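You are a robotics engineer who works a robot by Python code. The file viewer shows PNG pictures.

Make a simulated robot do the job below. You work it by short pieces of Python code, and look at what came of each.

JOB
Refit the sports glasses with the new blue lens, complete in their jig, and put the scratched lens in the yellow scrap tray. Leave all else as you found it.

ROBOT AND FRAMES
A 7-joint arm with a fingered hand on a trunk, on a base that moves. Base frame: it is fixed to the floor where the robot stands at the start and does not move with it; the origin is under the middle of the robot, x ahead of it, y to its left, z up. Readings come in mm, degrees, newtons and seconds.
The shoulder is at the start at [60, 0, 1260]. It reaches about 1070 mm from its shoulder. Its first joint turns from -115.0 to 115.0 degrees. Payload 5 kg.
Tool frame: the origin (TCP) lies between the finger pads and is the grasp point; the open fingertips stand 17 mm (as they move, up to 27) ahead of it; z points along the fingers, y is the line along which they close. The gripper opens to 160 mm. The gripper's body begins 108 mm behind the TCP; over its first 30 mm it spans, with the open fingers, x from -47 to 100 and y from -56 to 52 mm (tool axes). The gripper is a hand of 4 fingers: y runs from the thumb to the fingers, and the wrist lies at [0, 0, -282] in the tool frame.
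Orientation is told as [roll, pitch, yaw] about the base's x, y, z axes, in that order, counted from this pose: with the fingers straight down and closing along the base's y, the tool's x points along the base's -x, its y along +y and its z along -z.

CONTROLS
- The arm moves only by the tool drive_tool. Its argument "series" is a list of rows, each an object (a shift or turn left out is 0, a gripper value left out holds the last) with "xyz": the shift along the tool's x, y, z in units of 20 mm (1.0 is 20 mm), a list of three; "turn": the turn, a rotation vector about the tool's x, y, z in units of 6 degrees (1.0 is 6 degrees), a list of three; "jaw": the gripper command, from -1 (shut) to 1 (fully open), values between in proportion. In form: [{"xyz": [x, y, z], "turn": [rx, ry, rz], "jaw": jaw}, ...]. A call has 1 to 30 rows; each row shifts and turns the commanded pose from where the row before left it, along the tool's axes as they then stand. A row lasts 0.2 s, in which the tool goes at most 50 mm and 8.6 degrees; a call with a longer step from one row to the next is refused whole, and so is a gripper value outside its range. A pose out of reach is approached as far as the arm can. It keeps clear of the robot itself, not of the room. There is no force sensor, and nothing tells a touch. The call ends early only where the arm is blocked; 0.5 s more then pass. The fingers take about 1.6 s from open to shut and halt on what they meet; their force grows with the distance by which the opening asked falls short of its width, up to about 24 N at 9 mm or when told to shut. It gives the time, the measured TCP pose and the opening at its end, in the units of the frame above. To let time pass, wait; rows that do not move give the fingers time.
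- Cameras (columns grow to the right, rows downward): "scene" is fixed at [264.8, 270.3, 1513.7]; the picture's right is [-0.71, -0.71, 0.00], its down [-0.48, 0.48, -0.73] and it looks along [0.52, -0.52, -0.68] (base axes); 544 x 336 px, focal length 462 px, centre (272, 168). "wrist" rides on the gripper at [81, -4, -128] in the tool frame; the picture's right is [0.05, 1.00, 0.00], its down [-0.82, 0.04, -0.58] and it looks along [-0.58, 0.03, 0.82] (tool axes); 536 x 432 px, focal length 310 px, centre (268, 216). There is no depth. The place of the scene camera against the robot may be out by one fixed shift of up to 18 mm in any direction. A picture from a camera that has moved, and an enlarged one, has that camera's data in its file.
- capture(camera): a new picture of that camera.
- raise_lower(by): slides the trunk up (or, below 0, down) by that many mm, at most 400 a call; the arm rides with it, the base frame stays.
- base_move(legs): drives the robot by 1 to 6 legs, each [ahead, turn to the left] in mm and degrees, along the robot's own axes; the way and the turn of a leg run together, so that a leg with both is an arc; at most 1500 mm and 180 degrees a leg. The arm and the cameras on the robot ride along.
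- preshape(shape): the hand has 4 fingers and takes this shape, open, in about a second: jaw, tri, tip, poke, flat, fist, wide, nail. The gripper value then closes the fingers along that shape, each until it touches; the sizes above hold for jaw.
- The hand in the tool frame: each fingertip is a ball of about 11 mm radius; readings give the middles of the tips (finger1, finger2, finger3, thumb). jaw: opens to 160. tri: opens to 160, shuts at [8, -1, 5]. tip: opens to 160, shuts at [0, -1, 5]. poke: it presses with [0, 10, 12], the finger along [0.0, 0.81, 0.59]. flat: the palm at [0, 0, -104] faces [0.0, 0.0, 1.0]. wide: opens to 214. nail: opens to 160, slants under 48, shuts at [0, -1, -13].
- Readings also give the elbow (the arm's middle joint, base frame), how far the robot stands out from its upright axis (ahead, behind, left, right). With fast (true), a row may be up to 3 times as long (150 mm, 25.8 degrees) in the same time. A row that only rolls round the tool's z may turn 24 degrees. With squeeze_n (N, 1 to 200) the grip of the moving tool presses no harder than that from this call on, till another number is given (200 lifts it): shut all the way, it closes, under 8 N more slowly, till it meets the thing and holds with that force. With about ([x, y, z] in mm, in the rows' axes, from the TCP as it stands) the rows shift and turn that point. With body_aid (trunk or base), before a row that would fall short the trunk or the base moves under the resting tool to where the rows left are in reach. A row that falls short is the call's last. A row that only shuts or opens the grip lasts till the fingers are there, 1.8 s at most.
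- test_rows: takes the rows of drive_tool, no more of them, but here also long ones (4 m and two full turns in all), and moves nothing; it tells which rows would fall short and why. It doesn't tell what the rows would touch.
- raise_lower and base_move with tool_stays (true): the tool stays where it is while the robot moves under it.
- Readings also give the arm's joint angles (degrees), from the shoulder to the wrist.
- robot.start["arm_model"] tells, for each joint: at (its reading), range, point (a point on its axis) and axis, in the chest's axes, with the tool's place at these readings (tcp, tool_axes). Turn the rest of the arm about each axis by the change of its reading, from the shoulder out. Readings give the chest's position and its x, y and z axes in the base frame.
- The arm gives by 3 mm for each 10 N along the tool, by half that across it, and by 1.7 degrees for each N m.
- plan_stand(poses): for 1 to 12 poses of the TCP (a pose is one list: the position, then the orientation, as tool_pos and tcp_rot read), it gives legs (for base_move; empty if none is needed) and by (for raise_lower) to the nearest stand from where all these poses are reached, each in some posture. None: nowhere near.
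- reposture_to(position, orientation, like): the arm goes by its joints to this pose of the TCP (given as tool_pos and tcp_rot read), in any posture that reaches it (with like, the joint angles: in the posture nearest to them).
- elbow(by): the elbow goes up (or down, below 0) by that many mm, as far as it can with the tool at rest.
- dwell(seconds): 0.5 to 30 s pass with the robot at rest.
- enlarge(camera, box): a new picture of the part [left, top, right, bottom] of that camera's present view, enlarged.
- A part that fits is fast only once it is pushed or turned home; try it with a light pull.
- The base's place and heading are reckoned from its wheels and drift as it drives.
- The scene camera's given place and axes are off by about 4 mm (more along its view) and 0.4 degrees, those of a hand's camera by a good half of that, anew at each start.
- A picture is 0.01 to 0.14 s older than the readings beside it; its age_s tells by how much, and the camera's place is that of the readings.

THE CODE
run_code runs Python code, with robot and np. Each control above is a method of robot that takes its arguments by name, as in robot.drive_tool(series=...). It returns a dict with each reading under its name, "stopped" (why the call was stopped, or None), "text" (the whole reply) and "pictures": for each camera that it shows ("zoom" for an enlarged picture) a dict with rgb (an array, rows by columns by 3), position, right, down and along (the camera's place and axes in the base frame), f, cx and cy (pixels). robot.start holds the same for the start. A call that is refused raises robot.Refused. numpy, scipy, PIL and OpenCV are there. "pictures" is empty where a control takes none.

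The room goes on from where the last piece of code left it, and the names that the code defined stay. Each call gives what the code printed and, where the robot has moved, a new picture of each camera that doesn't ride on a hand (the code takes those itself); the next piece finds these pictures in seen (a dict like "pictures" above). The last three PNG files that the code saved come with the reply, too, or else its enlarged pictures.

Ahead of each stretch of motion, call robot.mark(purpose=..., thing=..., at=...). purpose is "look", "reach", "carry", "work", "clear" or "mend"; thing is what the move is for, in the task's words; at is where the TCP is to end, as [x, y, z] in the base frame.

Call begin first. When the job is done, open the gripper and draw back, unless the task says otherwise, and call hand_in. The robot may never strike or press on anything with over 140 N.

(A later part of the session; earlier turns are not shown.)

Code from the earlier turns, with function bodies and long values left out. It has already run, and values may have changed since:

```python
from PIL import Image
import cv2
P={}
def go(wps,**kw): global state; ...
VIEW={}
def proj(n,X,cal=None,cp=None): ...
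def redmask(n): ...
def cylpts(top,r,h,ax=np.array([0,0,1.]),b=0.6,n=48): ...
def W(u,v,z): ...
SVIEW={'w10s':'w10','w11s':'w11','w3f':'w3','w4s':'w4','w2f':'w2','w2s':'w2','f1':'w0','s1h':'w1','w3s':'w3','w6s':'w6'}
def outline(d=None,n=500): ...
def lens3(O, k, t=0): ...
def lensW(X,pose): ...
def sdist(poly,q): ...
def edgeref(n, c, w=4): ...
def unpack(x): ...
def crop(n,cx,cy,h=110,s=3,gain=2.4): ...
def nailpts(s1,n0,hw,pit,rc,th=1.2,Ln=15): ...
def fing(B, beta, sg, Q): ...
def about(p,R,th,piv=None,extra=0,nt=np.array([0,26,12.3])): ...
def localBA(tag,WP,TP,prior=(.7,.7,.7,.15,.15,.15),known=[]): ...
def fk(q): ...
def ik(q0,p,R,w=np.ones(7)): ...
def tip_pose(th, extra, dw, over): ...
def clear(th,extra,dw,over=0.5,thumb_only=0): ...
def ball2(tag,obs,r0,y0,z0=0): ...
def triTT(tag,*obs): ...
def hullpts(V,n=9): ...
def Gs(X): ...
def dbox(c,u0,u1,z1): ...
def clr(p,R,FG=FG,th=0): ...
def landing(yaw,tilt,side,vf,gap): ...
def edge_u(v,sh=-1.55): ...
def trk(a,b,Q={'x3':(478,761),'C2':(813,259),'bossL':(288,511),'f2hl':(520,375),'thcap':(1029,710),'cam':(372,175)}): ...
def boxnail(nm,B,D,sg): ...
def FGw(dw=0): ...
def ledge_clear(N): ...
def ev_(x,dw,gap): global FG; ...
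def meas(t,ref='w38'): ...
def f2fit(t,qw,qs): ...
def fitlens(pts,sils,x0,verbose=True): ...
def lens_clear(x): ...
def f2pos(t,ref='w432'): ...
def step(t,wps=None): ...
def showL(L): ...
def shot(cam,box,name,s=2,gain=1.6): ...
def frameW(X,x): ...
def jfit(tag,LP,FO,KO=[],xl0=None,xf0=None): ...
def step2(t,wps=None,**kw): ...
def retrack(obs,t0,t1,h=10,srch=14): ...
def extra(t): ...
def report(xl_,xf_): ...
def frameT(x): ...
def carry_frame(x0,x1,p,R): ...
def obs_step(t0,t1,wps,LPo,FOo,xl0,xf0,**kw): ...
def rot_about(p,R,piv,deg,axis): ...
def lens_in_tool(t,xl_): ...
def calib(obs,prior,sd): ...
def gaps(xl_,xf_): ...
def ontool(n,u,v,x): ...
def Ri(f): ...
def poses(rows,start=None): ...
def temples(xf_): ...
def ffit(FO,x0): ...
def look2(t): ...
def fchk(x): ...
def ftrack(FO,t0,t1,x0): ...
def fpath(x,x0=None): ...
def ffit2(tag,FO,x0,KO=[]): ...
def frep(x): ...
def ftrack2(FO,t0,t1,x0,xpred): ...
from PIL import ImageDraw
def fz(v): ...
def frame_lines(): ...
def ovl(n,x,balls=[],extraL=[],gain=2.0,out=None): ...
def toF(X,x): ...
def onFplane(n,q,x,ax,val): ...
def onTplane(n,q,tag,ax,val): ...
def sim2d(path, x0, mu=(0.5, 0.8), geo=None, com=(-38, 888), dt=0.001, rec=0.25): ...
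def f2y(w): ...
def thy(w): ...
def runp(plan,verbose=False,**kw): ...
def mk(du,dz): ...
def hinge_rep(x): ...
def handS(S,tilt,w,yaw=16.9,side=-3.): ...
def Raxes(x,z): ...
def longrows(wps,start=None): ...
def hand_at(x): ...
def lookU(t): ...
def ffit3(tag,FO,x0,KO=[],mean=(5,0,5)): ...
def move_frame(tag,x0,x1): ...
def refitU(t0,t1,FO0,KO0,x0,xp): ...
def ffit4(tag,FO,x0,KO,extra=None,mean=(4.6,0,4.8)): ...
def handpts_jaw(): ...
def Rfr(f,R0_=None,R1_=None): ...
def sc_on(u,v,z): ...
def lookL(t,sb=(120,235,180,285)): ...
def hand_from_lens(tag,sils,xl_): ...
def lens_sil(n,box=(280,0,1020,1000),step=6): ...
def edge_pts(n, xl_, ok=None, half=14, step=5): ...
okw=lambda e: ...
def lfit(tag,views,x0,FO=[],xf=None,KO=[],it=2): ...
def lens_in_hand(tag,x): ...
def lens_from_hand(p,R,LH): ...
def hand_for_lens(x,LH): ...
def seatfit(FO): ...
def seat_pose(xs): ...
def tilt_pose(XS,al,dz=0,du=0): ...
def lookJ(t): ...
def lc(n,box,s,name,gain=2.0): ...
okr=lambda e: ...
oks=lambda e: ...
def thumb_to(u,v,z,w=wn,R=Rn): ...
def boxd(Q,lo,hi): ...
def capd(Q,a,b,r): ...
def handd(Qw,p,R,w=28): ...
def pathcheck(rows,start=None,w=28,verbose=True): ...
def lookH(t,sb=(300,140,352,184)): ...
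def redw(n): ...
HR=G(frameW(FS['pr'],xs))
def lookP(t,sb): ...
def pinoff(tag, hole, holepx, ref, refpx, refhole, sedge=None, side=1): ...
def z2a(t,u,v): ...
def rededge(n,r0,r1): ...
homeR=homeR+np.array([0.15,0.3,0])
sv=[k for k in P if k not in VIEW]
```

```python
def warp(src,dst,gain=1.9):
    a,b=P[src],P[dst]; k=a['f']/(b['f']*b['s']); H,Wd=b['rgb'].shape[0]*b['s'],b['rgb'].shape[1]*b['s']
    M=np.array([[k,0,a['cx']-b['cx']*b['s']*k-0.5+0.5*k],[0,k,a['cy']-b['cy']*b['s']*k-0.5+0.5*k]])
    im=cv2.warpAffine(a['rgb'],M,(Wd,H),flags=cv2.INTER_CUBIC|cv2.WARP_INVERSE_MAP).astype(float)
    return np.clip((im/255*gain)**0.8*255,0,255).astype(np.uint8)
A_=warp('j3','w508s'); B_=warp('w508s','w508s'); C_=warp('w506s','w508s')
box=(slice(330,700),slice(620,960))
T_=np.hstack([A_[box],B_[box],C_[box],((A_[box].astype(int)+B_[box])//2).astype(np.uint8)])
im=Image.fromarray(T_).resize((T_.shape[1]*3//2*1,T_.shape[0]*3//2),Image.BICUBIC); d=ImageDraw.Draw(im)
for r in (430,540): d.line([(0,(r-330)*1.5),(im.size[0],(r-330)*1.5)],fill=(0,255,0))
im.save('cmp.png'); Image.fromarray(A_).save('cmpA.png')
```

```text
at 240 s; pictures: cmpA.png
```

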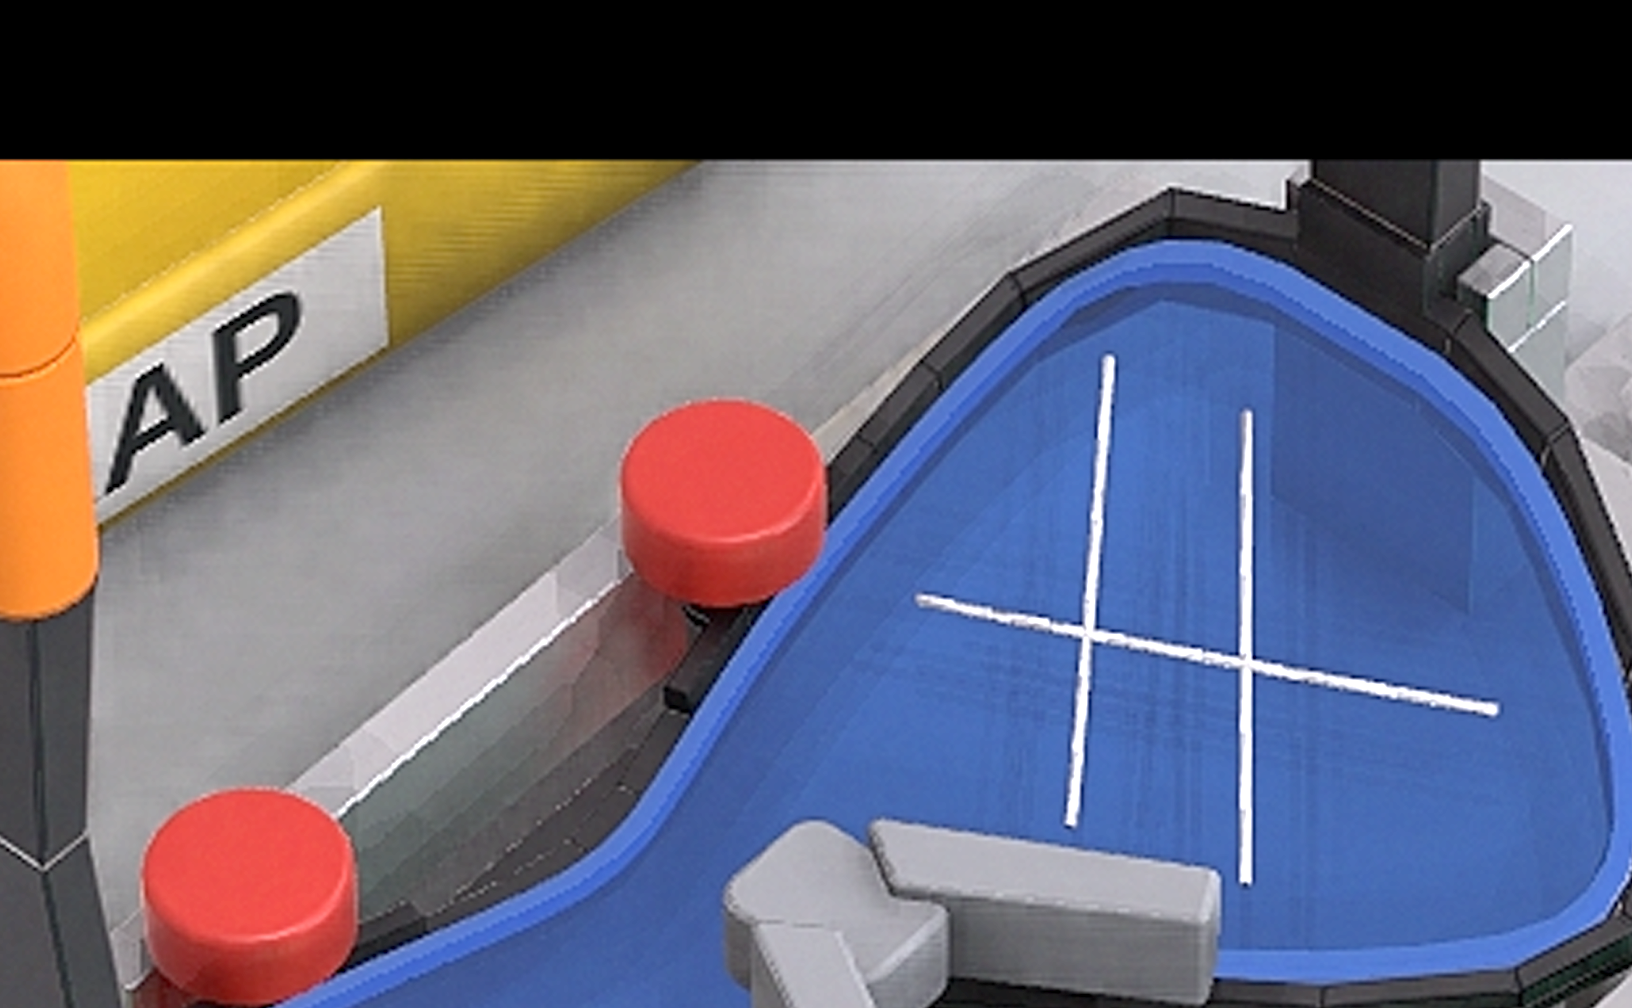

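View /workdir/runs/start0/cmp.png

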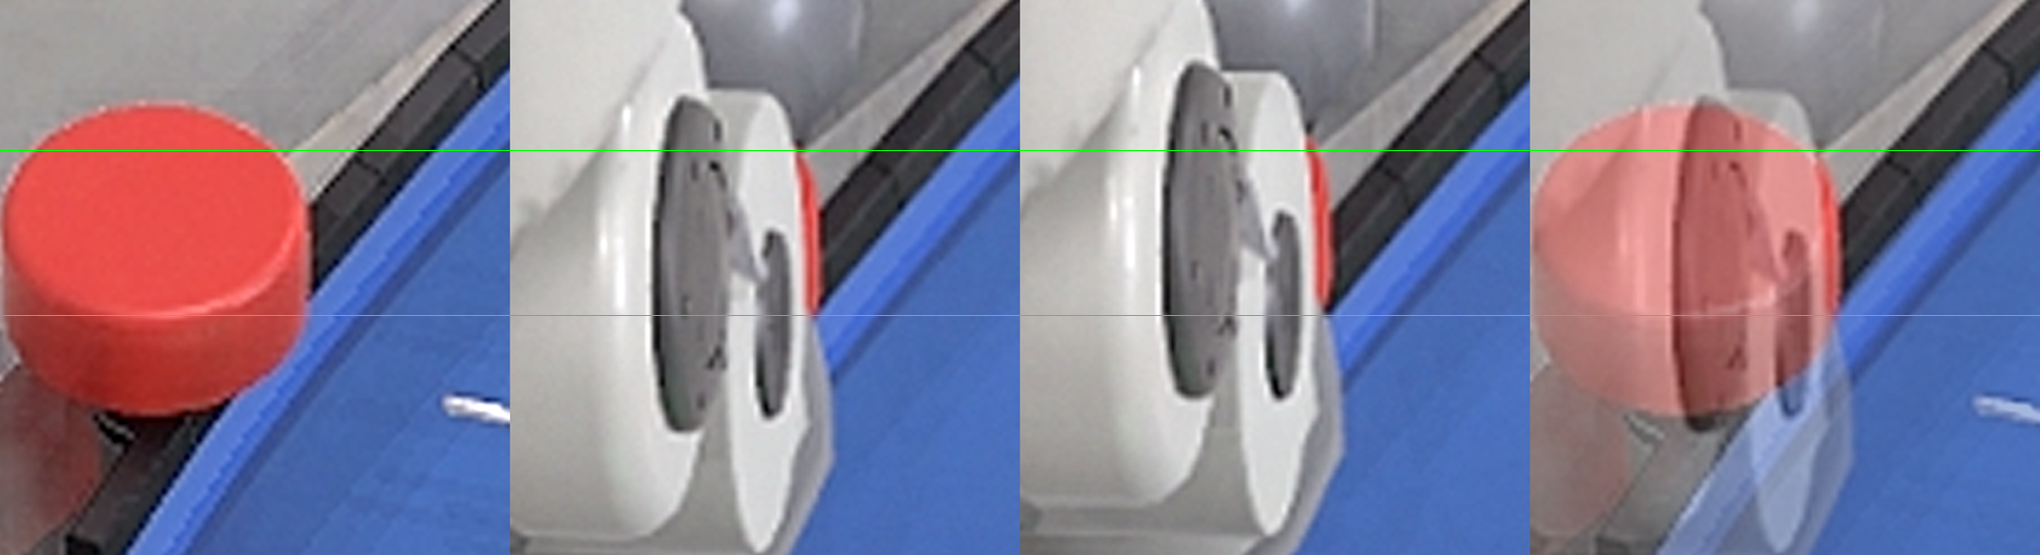

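```python
homeR[2]=848.8
robot.mark(purpose='work',thing='red pin',at=[float(a) for a in W(*(homeR+[0,0,2.6]))])
go([(W(*homeR),None,None,2.8),(W(*(homeR+[0,0,2.6])),None,None,1.3)],squeeze_n=12)
lookP('w509',(240,178,284,222))
shot('scene',(222,175,322,255),'w509j',3,gain=1.9); SVIEW['w509j']='w509'
for n in ('w509a.png','w509s_e.png','w509j_e.png'): Image.open(n).copy().save(n)
```

```text
t 241.0 stopped None pos [ 736.4 -171.8  849.5] rot [0.9, -5.2, -140.8] w 13.1 | err [-0.09, -0.67, -1.9] [-0.05, 0.22, 0.19]
  tips [[30.0, 95.1, 5.3], [0.2, 16.1, 6.4], [-30.0, 94.6, 3.4], [-0.4, -18.0, 2.9]] 
  q [18.0, 52.5, 2.1, 101.2, -22.2, 33.8, 37.7] chest [173.4, -2.4, 1260.2]
w509a (432, 536, 3) 1039.8 261.3 288.0
w509s (336, 544, 3) 3524.8 348.4 -76.4
w509z (432, 536, 3) 1788.5 256.5 437.8
farEdge 245.09
w509j (336, 544, 3) 1938.6 272.0 -29.4
at 241 s; pictures: scene, w509a.png, w509s_e.png, w509j_e.png
```

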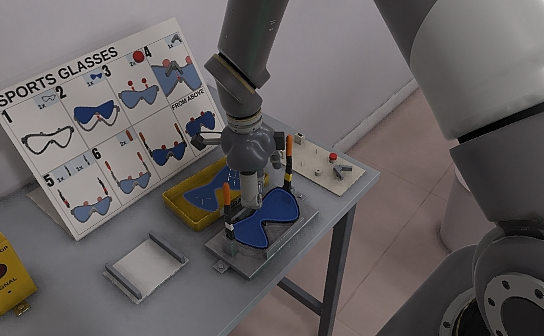

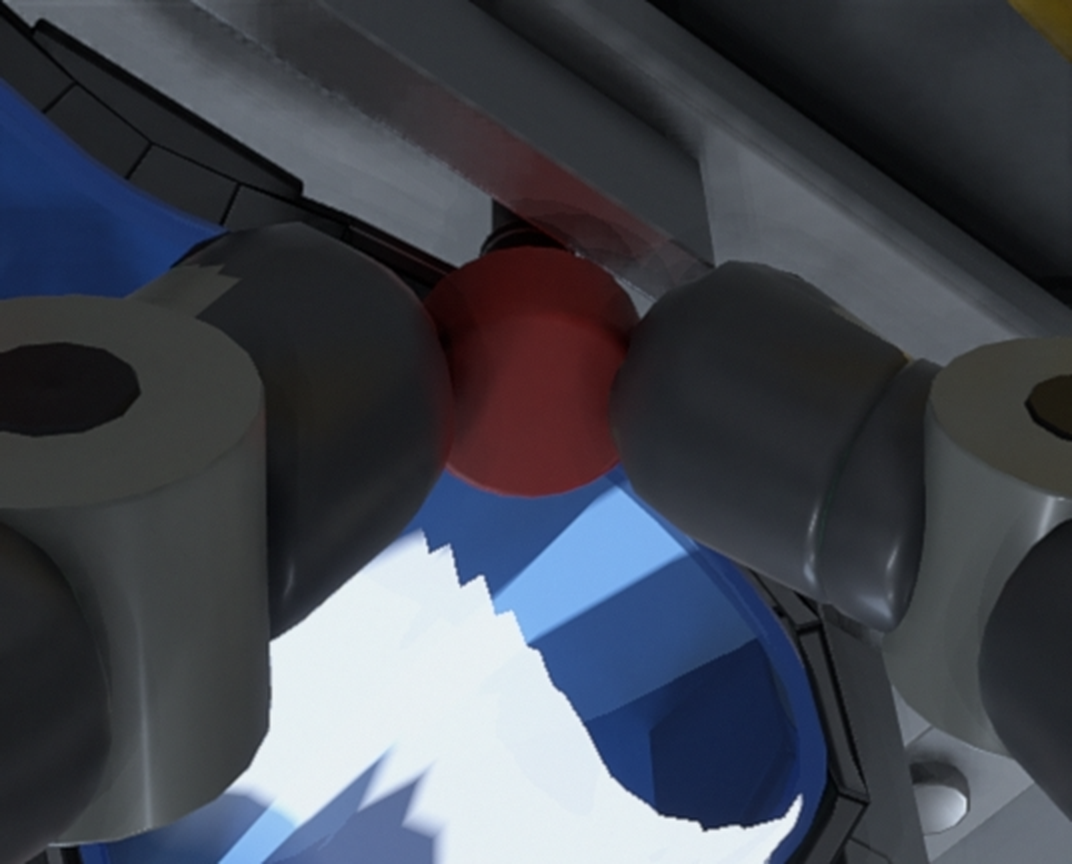

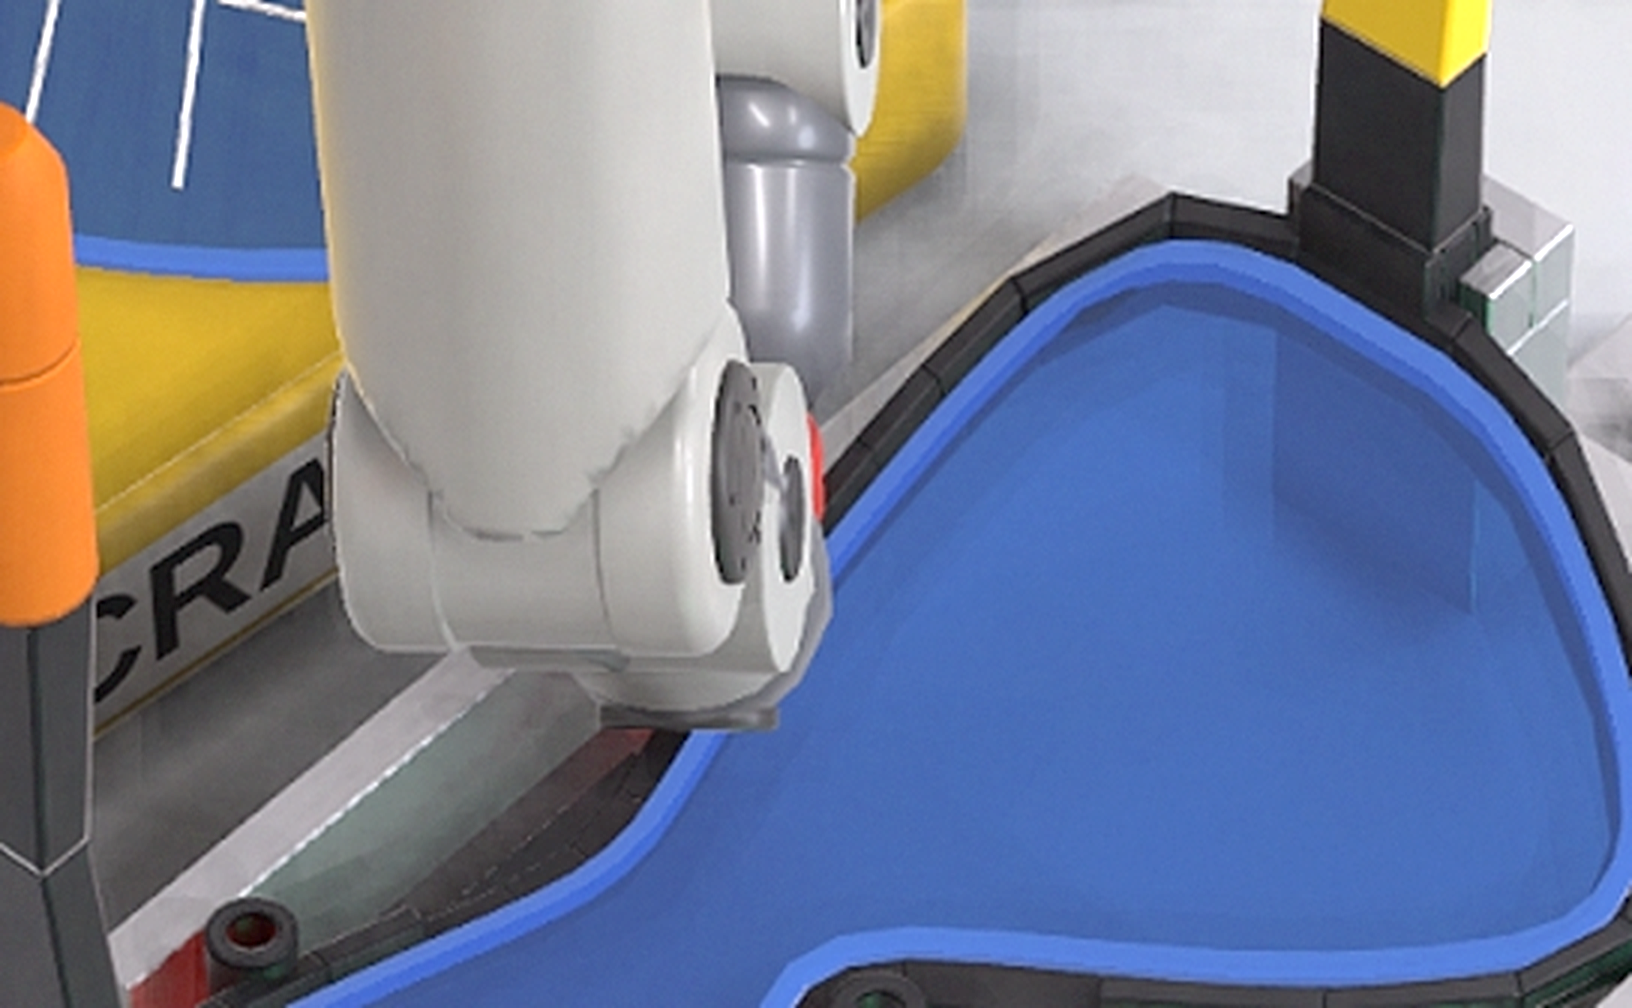

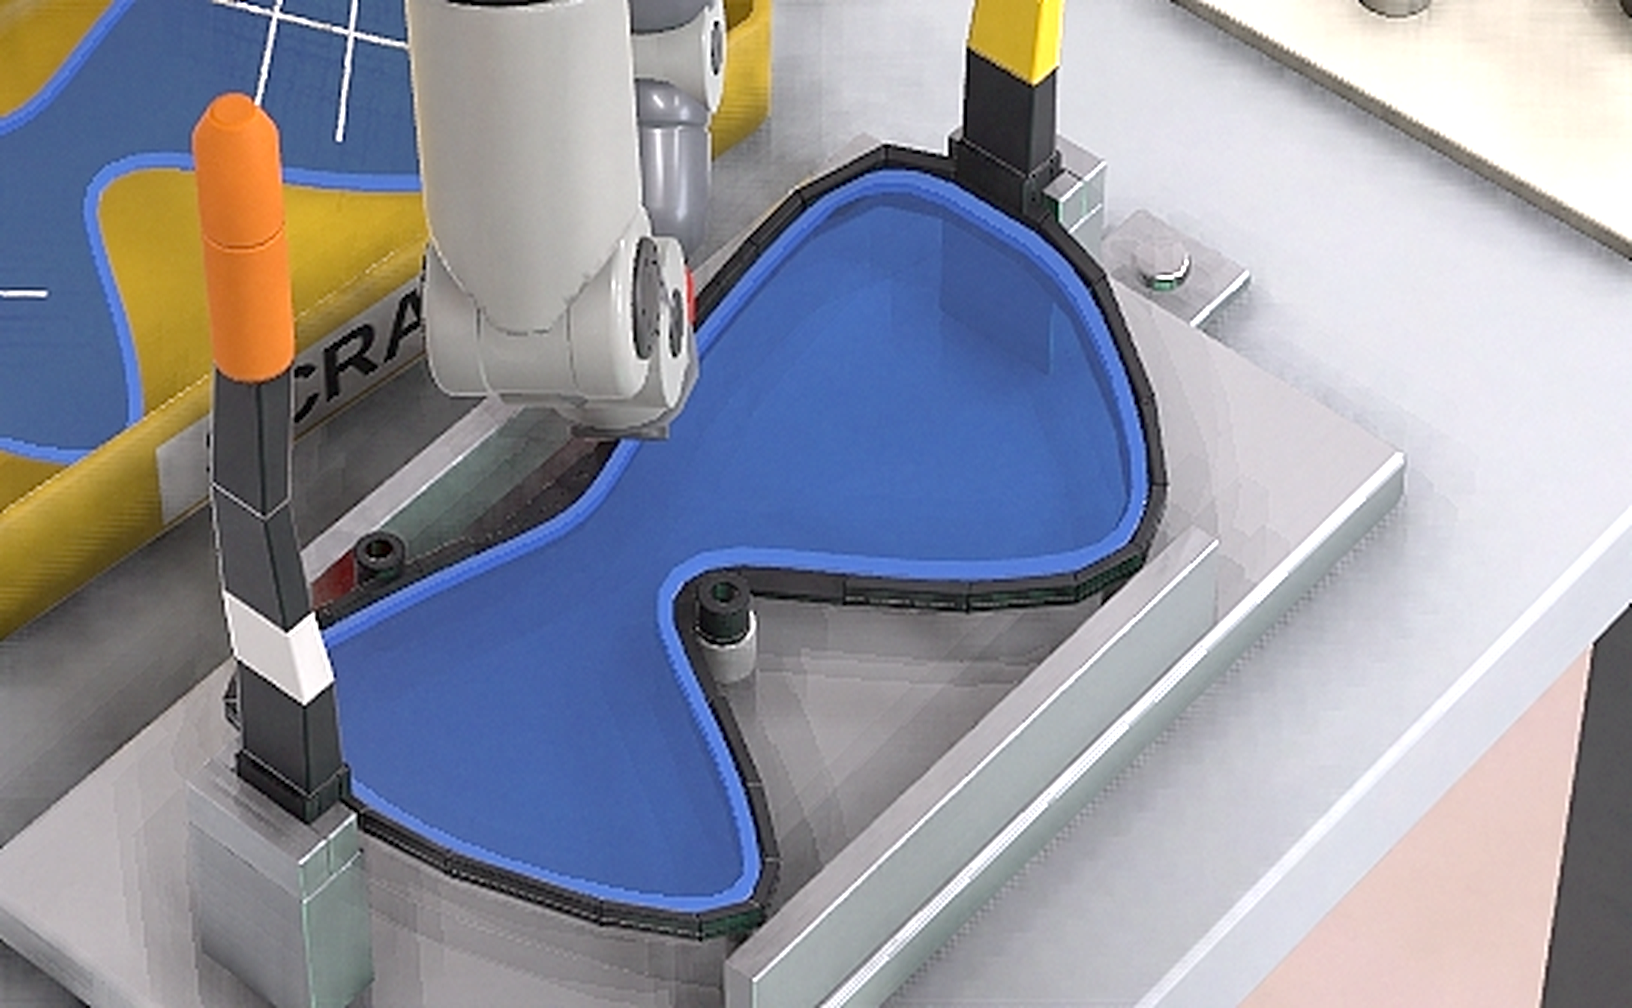

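```python
shot('scene',(60,20,230,200),'brd1',3,gain=1.3)
A_=warp('j1','w509j'); B_=warp('w509j','w509j')
Image.fromarray(np.dstack([A_[...,2],B_[...,2],B_[...,2]])).save('cmp2.png')
for n in ('brd1_e.png','cmp2.png'): Image.open(n).copy().save(n)
```

```text
brd1 (336, 544, 3) 861.6 507.7 276.3
at 241 s; pictures: brd1.png, brd1_e.png, cmp2.png
```

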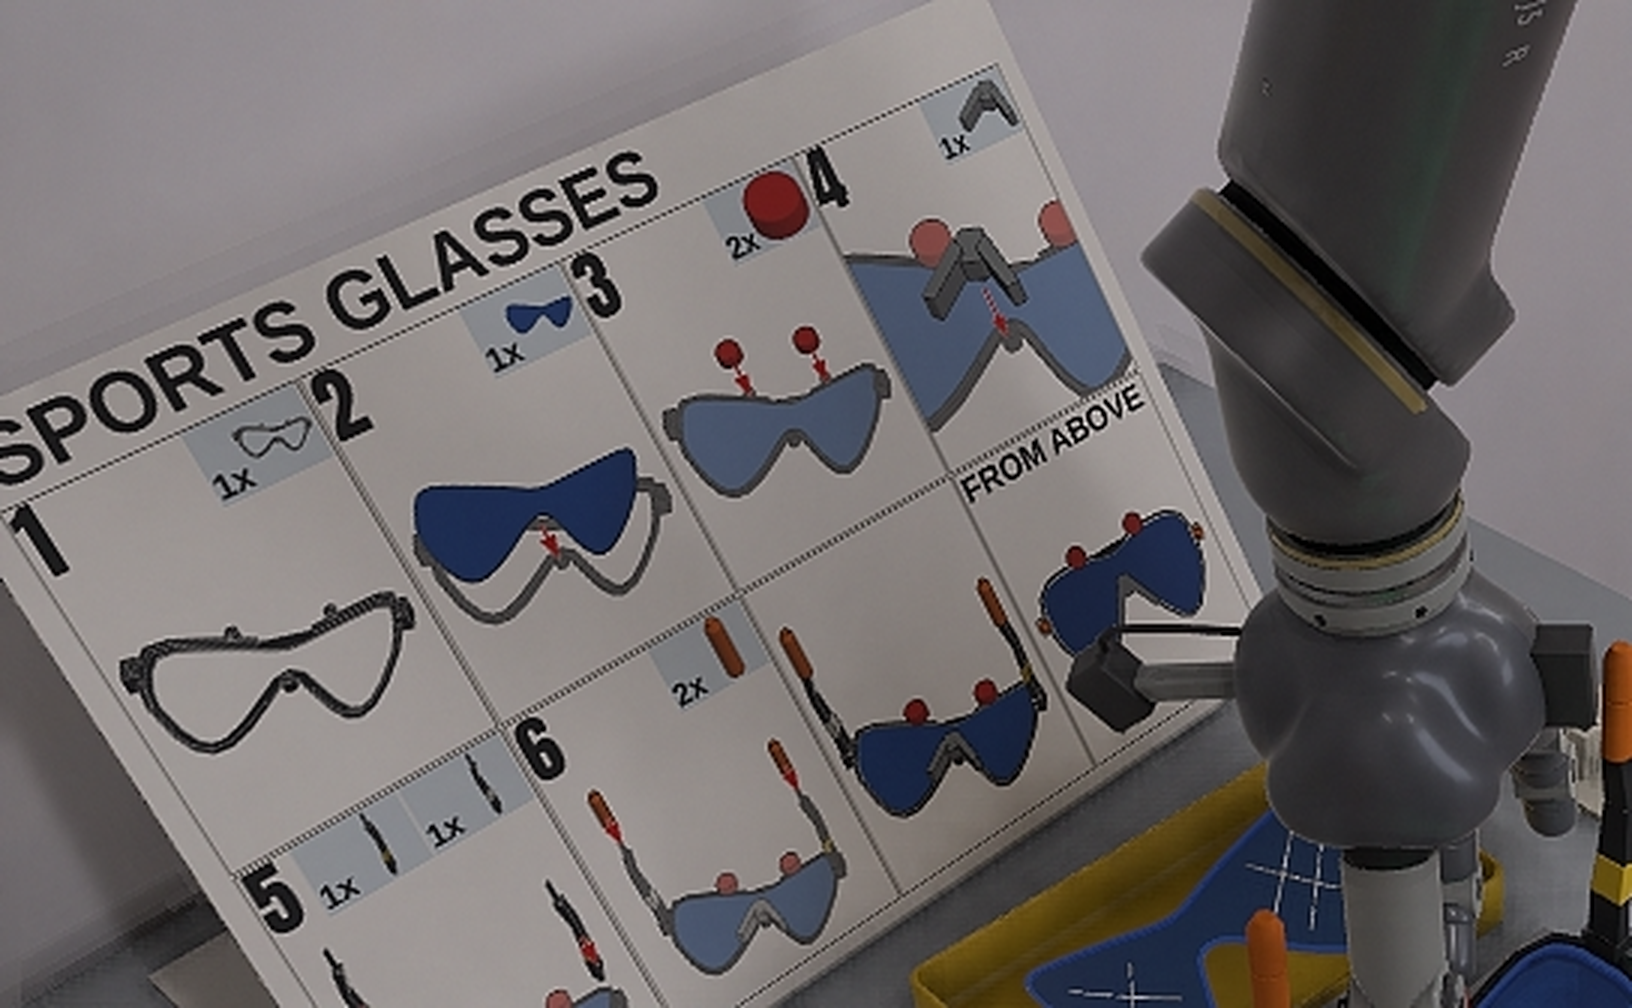

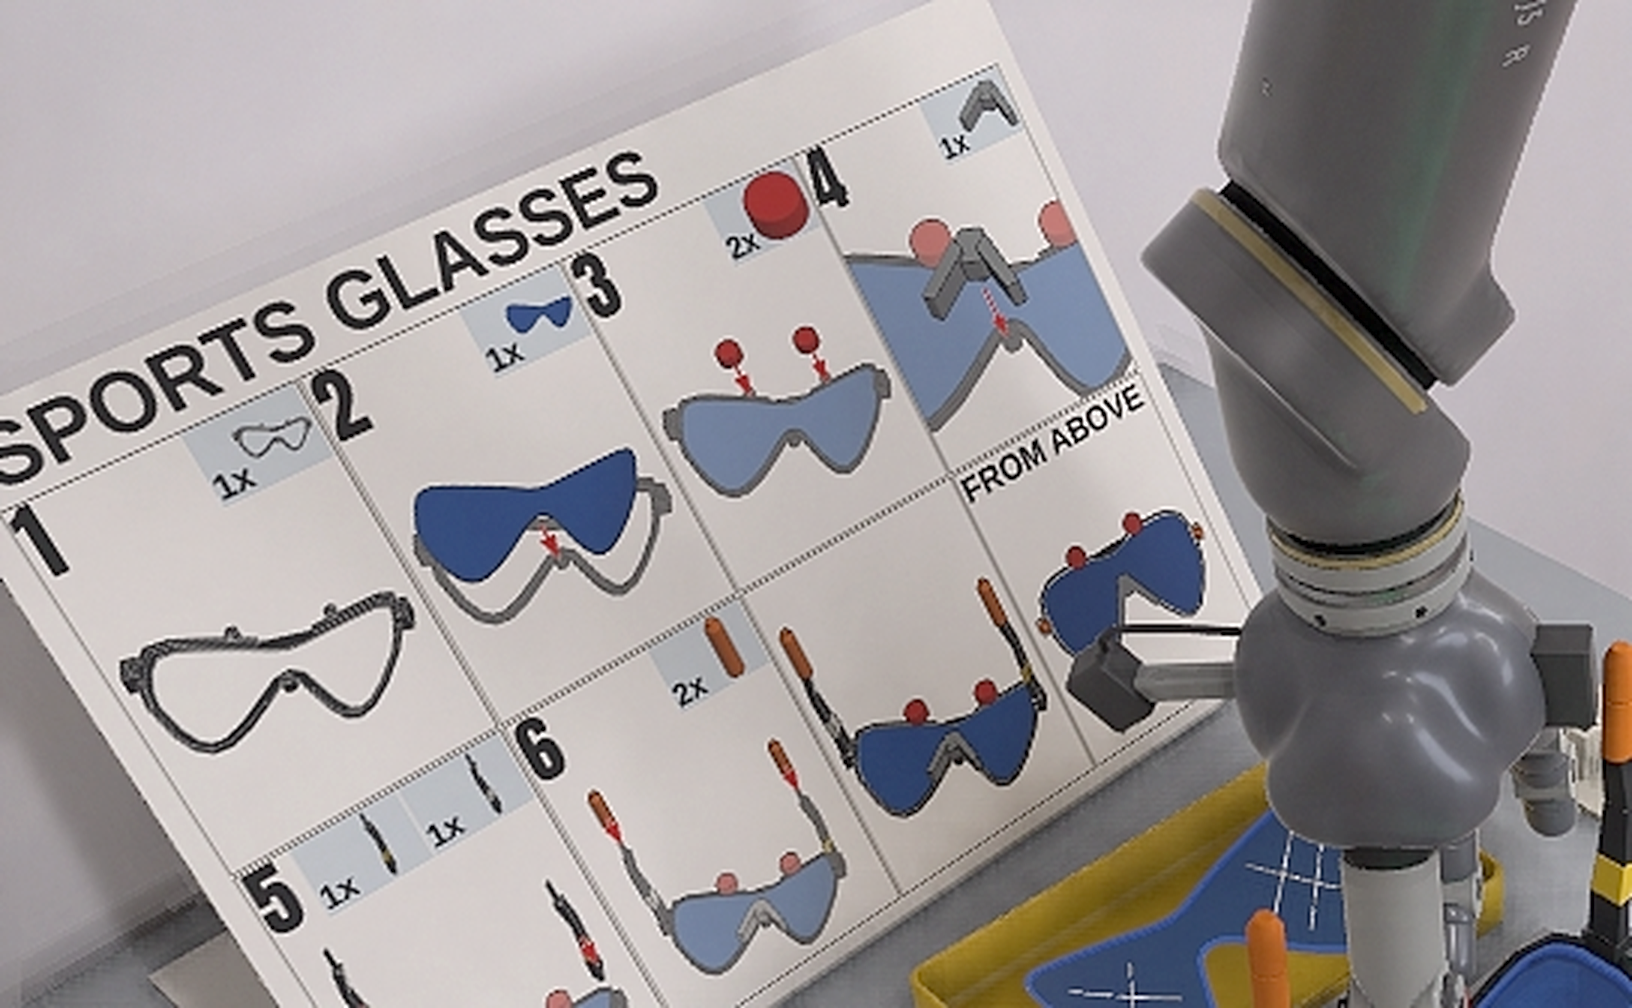

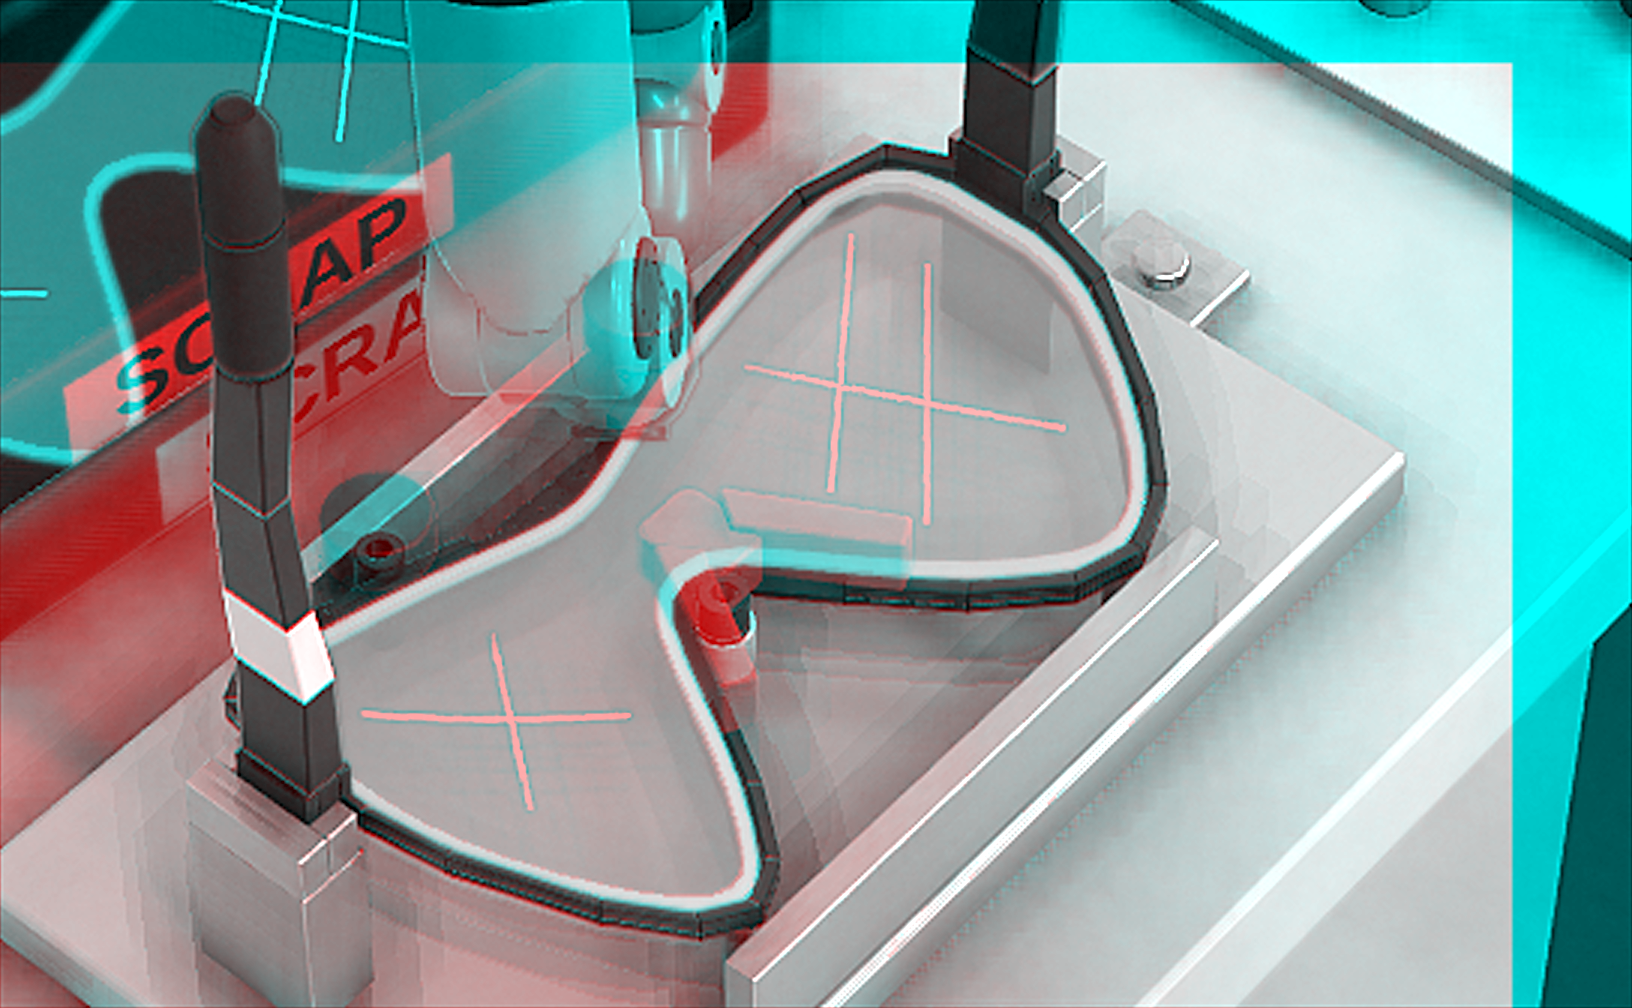

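```python
hz=lambda dz,du=0,dv=0: W(*(homeR+[du,dv,dz]))
robot.mark(purpose='work',thing='red pin',at=[float(a) for a in hz(0)])
go([(hz(12),None,None,4.8),(hz(12),None,None,4),(hz(2,0,-0.2),None,None,2.5),(hz(-3.0,0,-0.2),None,None,1.25),(hz(-3.0,0,-0.2),None,None,1),(hz(-3.0,0,-0.2),None,None,1)])
def trk(t):
    lookP(t,(240,178,284,222))
    g=lambda n: cv2.cvtColor(P[n]['rgb'],cv2.COLOR_RGB2GRAY).astype(np.float32)
    a=g('w508s'); b=g(t+'s'); out={}
    for k,(x0,y0,x1,y1) in {'rimTop':(1130,170,1230,260),'rimBack':(880,330,980,420),'bossL':(205,890,300,975),'sleeveL':(0,90,90,200),'templeR':(1320,10,1490,110),'nail':(690,700,800,760),'pocket':(1530,230,1600,330)}.items():
        x0,y0,x1,y1=[int(v/3) for v in (x0,y0,x1,y1)]
        M=np.eye(2,3,dtype=np.float32); M[0,2]=x0; M[1,2]=y0
        tp=a[y0:y1,x0:x1]; r=cv2.matchTemplate(b[max(y0-14,0):y1+8,max(x0-8,0):x1+8],tp,cv2.TM_CCOEFF_NORMED); j,i=np.unravel_index(r.argmax(),r.shape)
        M[0,2]=max(x0-8,0)+i; M[1,2]=max(y0-14,0)+j
        try: _,M=cv2.findTransformECC(tp,b,M,cv2.MOTION_TRANSLATION,(3,50,1e-5),None,1)
        except Exception as e: pass
        out[k]=(round(float(M[0,2]-x0)*3,1),round(float(M[1,2]-y0)*3,1))
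    m=redmask(t+'s'); col=m[120:200,272:274].mean(1); i=np.where(col>0.2)[0]; top=(120+i.min()-(col[i.min()]-0.2)/(col[i.min()]-col[i.min()-1])+0.5)*3
    print(t,out,'pin top row',round(top,1))
trk('w510')
```

```text
t 243.9 stopped None pos [ 736.6 -171.3  846.4] rot [1.1, -5.2, -140.8] w 13.0 | err [0.09, 0.03, 0.6] [-0.2, 0.09, 0.21]
  tips [[30.0, 95.1, 5.3], [0.2, 17.1, 6.5], [-30.0, 94.6, 3.4], [-0.4, -18.0, 2.9]] 
  q [18.8, 52.7, 3.1, 101.2, -24.1, 33.5, 39.4] chest [172.8, 0.0, 1260.8]
w510a (432, 536, 3) 1039.8 261.3 288.0
w510s (336, 544, 3) 3524.8 348.4 -76.4
w510z (432, 536, 3) 1788.5 256.5 437.8
farEdge 245.18
w510 {'rimTop': (-2.2, 3.7), 'rimBack': (5.1, -3.9), 'bossL': (-1.0, 5.1), 'sleeveL': (-0.6, 4.5), 'templeR': (-1.4, 3.4), 'nail': (-4.0, -6.0), 'pocket': (0.0, -0.1)} pin top row 448.1
at 244 s; pictures: scene, w510a.png, w510z_e.png, w510s_e.png
```

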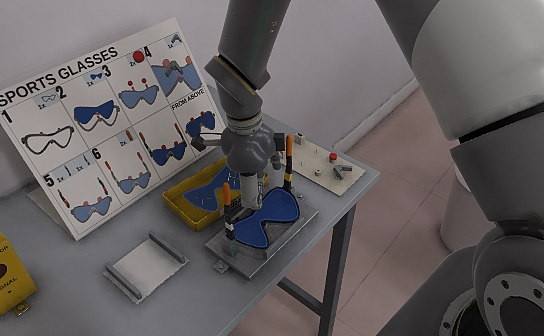

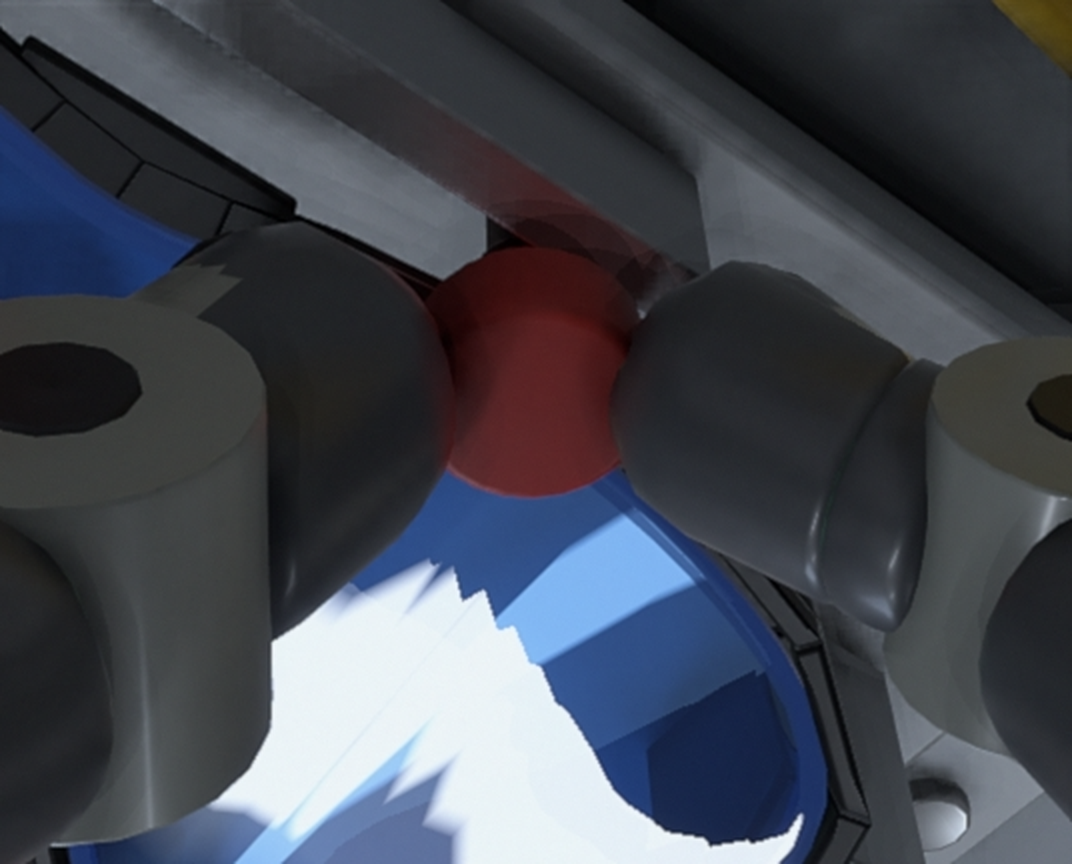

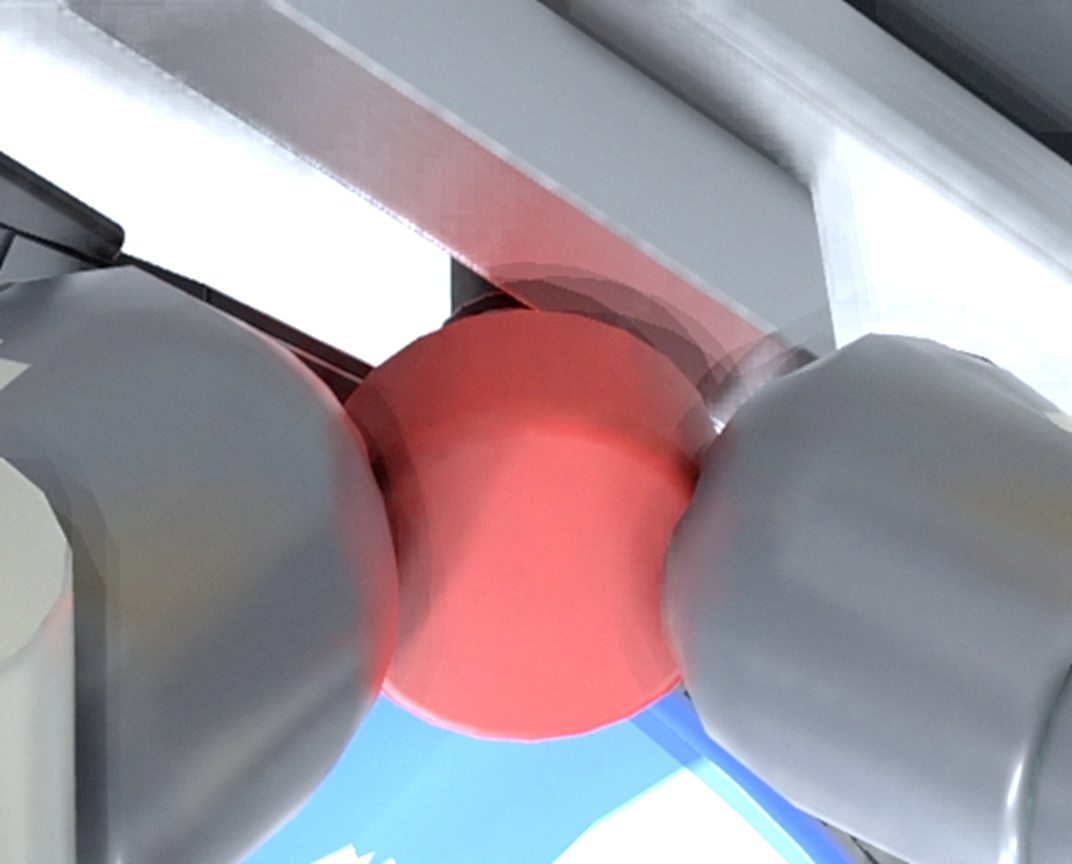

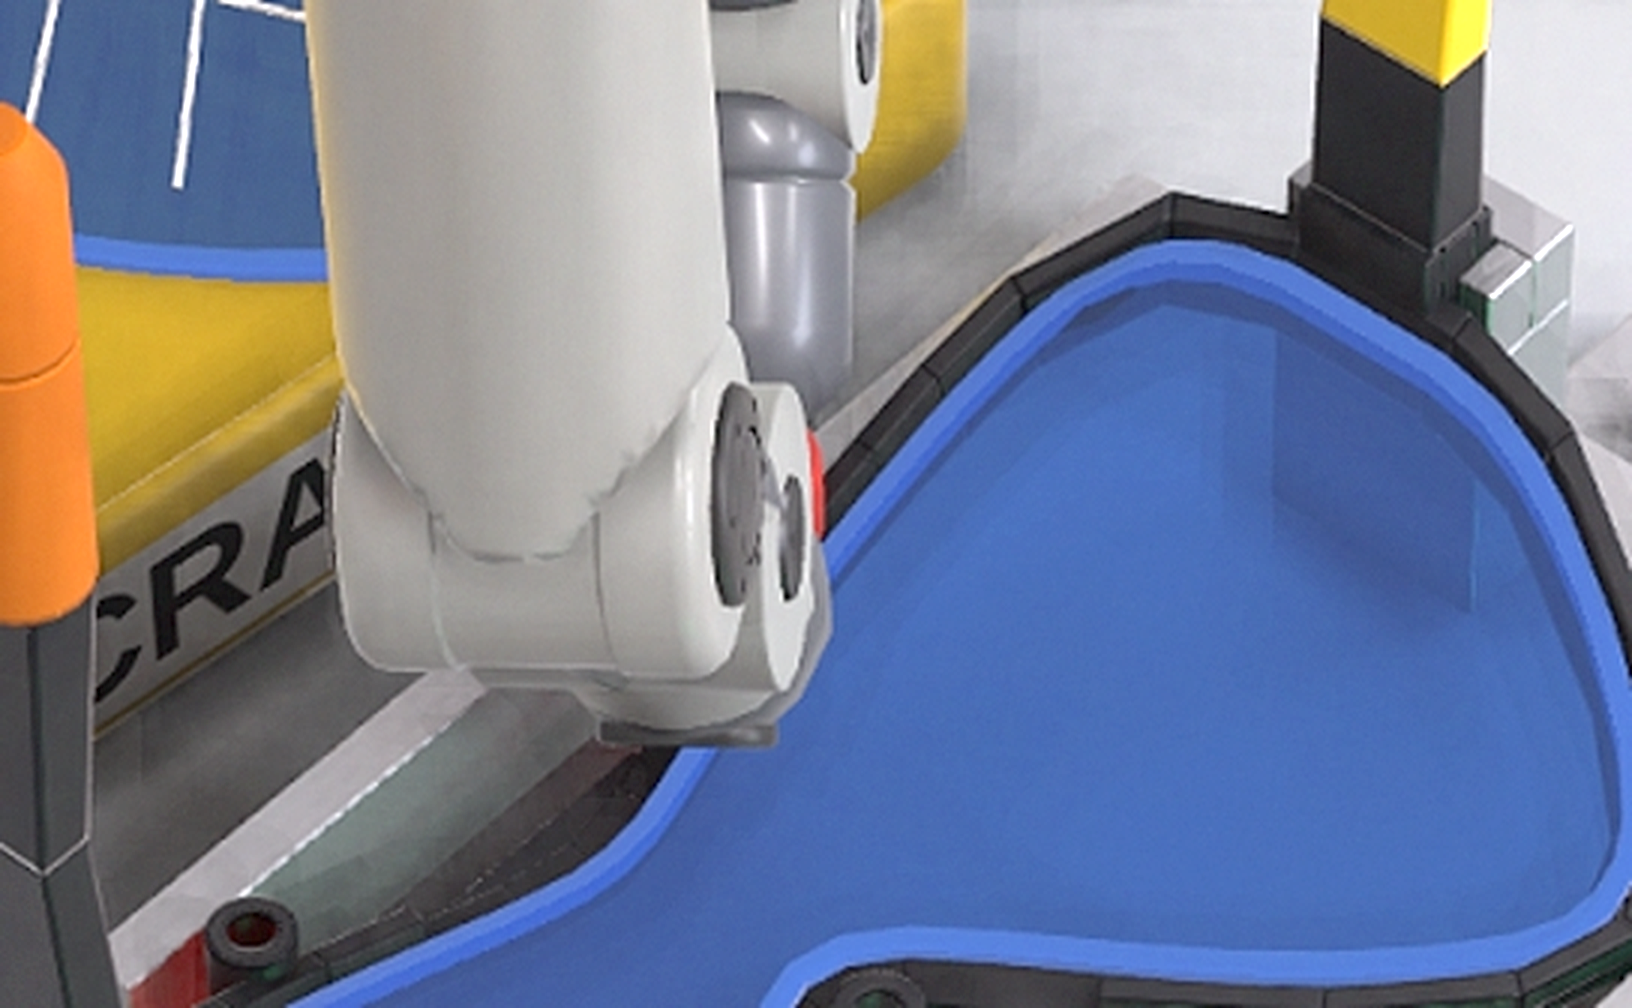

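```python
go([(hz(0.9,0,-0.1),None,None,1.0)])
trk('w511')
```

```text
t 244.9 stopped None pos [ 736.7 -172.6  848.2] rot [1.0, -5.2, -140.8] w 13.0 | err [0.2, -1.37, -1.5] [-0.13, 0.16, 0.2]
  tips [[30.0, 95.1, 5.3], [0.2, 17.1, 6.5], [-30.0, 94.6, 3.4], [-0.4, -18.0, 2.9]] 
  q [18.9, 52.6, 3.2, 101.1, -24.1, 33.9, 39.0] chest [173.0, 0.0, 1260.7]
w511a (432, 536, 3) 1039.8 261.3 288.0
w511s (336, 544, 3) 3524.8 348.4 -76.4
w511z (432, 536, 3) 1788.5 256.5 437.8
farEdge 244.71
w511 {'rimTop': (-1.6, 3.3), 'rimBack': (-0.8, 2.3), 'bossL': (-0.9, 4.6), 'sleeveL': (-0.4, 4.2), 'templeR': (-1.0, 3.1), 'nail': (-1.1, -16.6), 'pocket': (0.0, -0.1)} pin top row 434.1
at 245 s; pictures: scene, w511a.png, w511z_e.png, w511s_e.png
```

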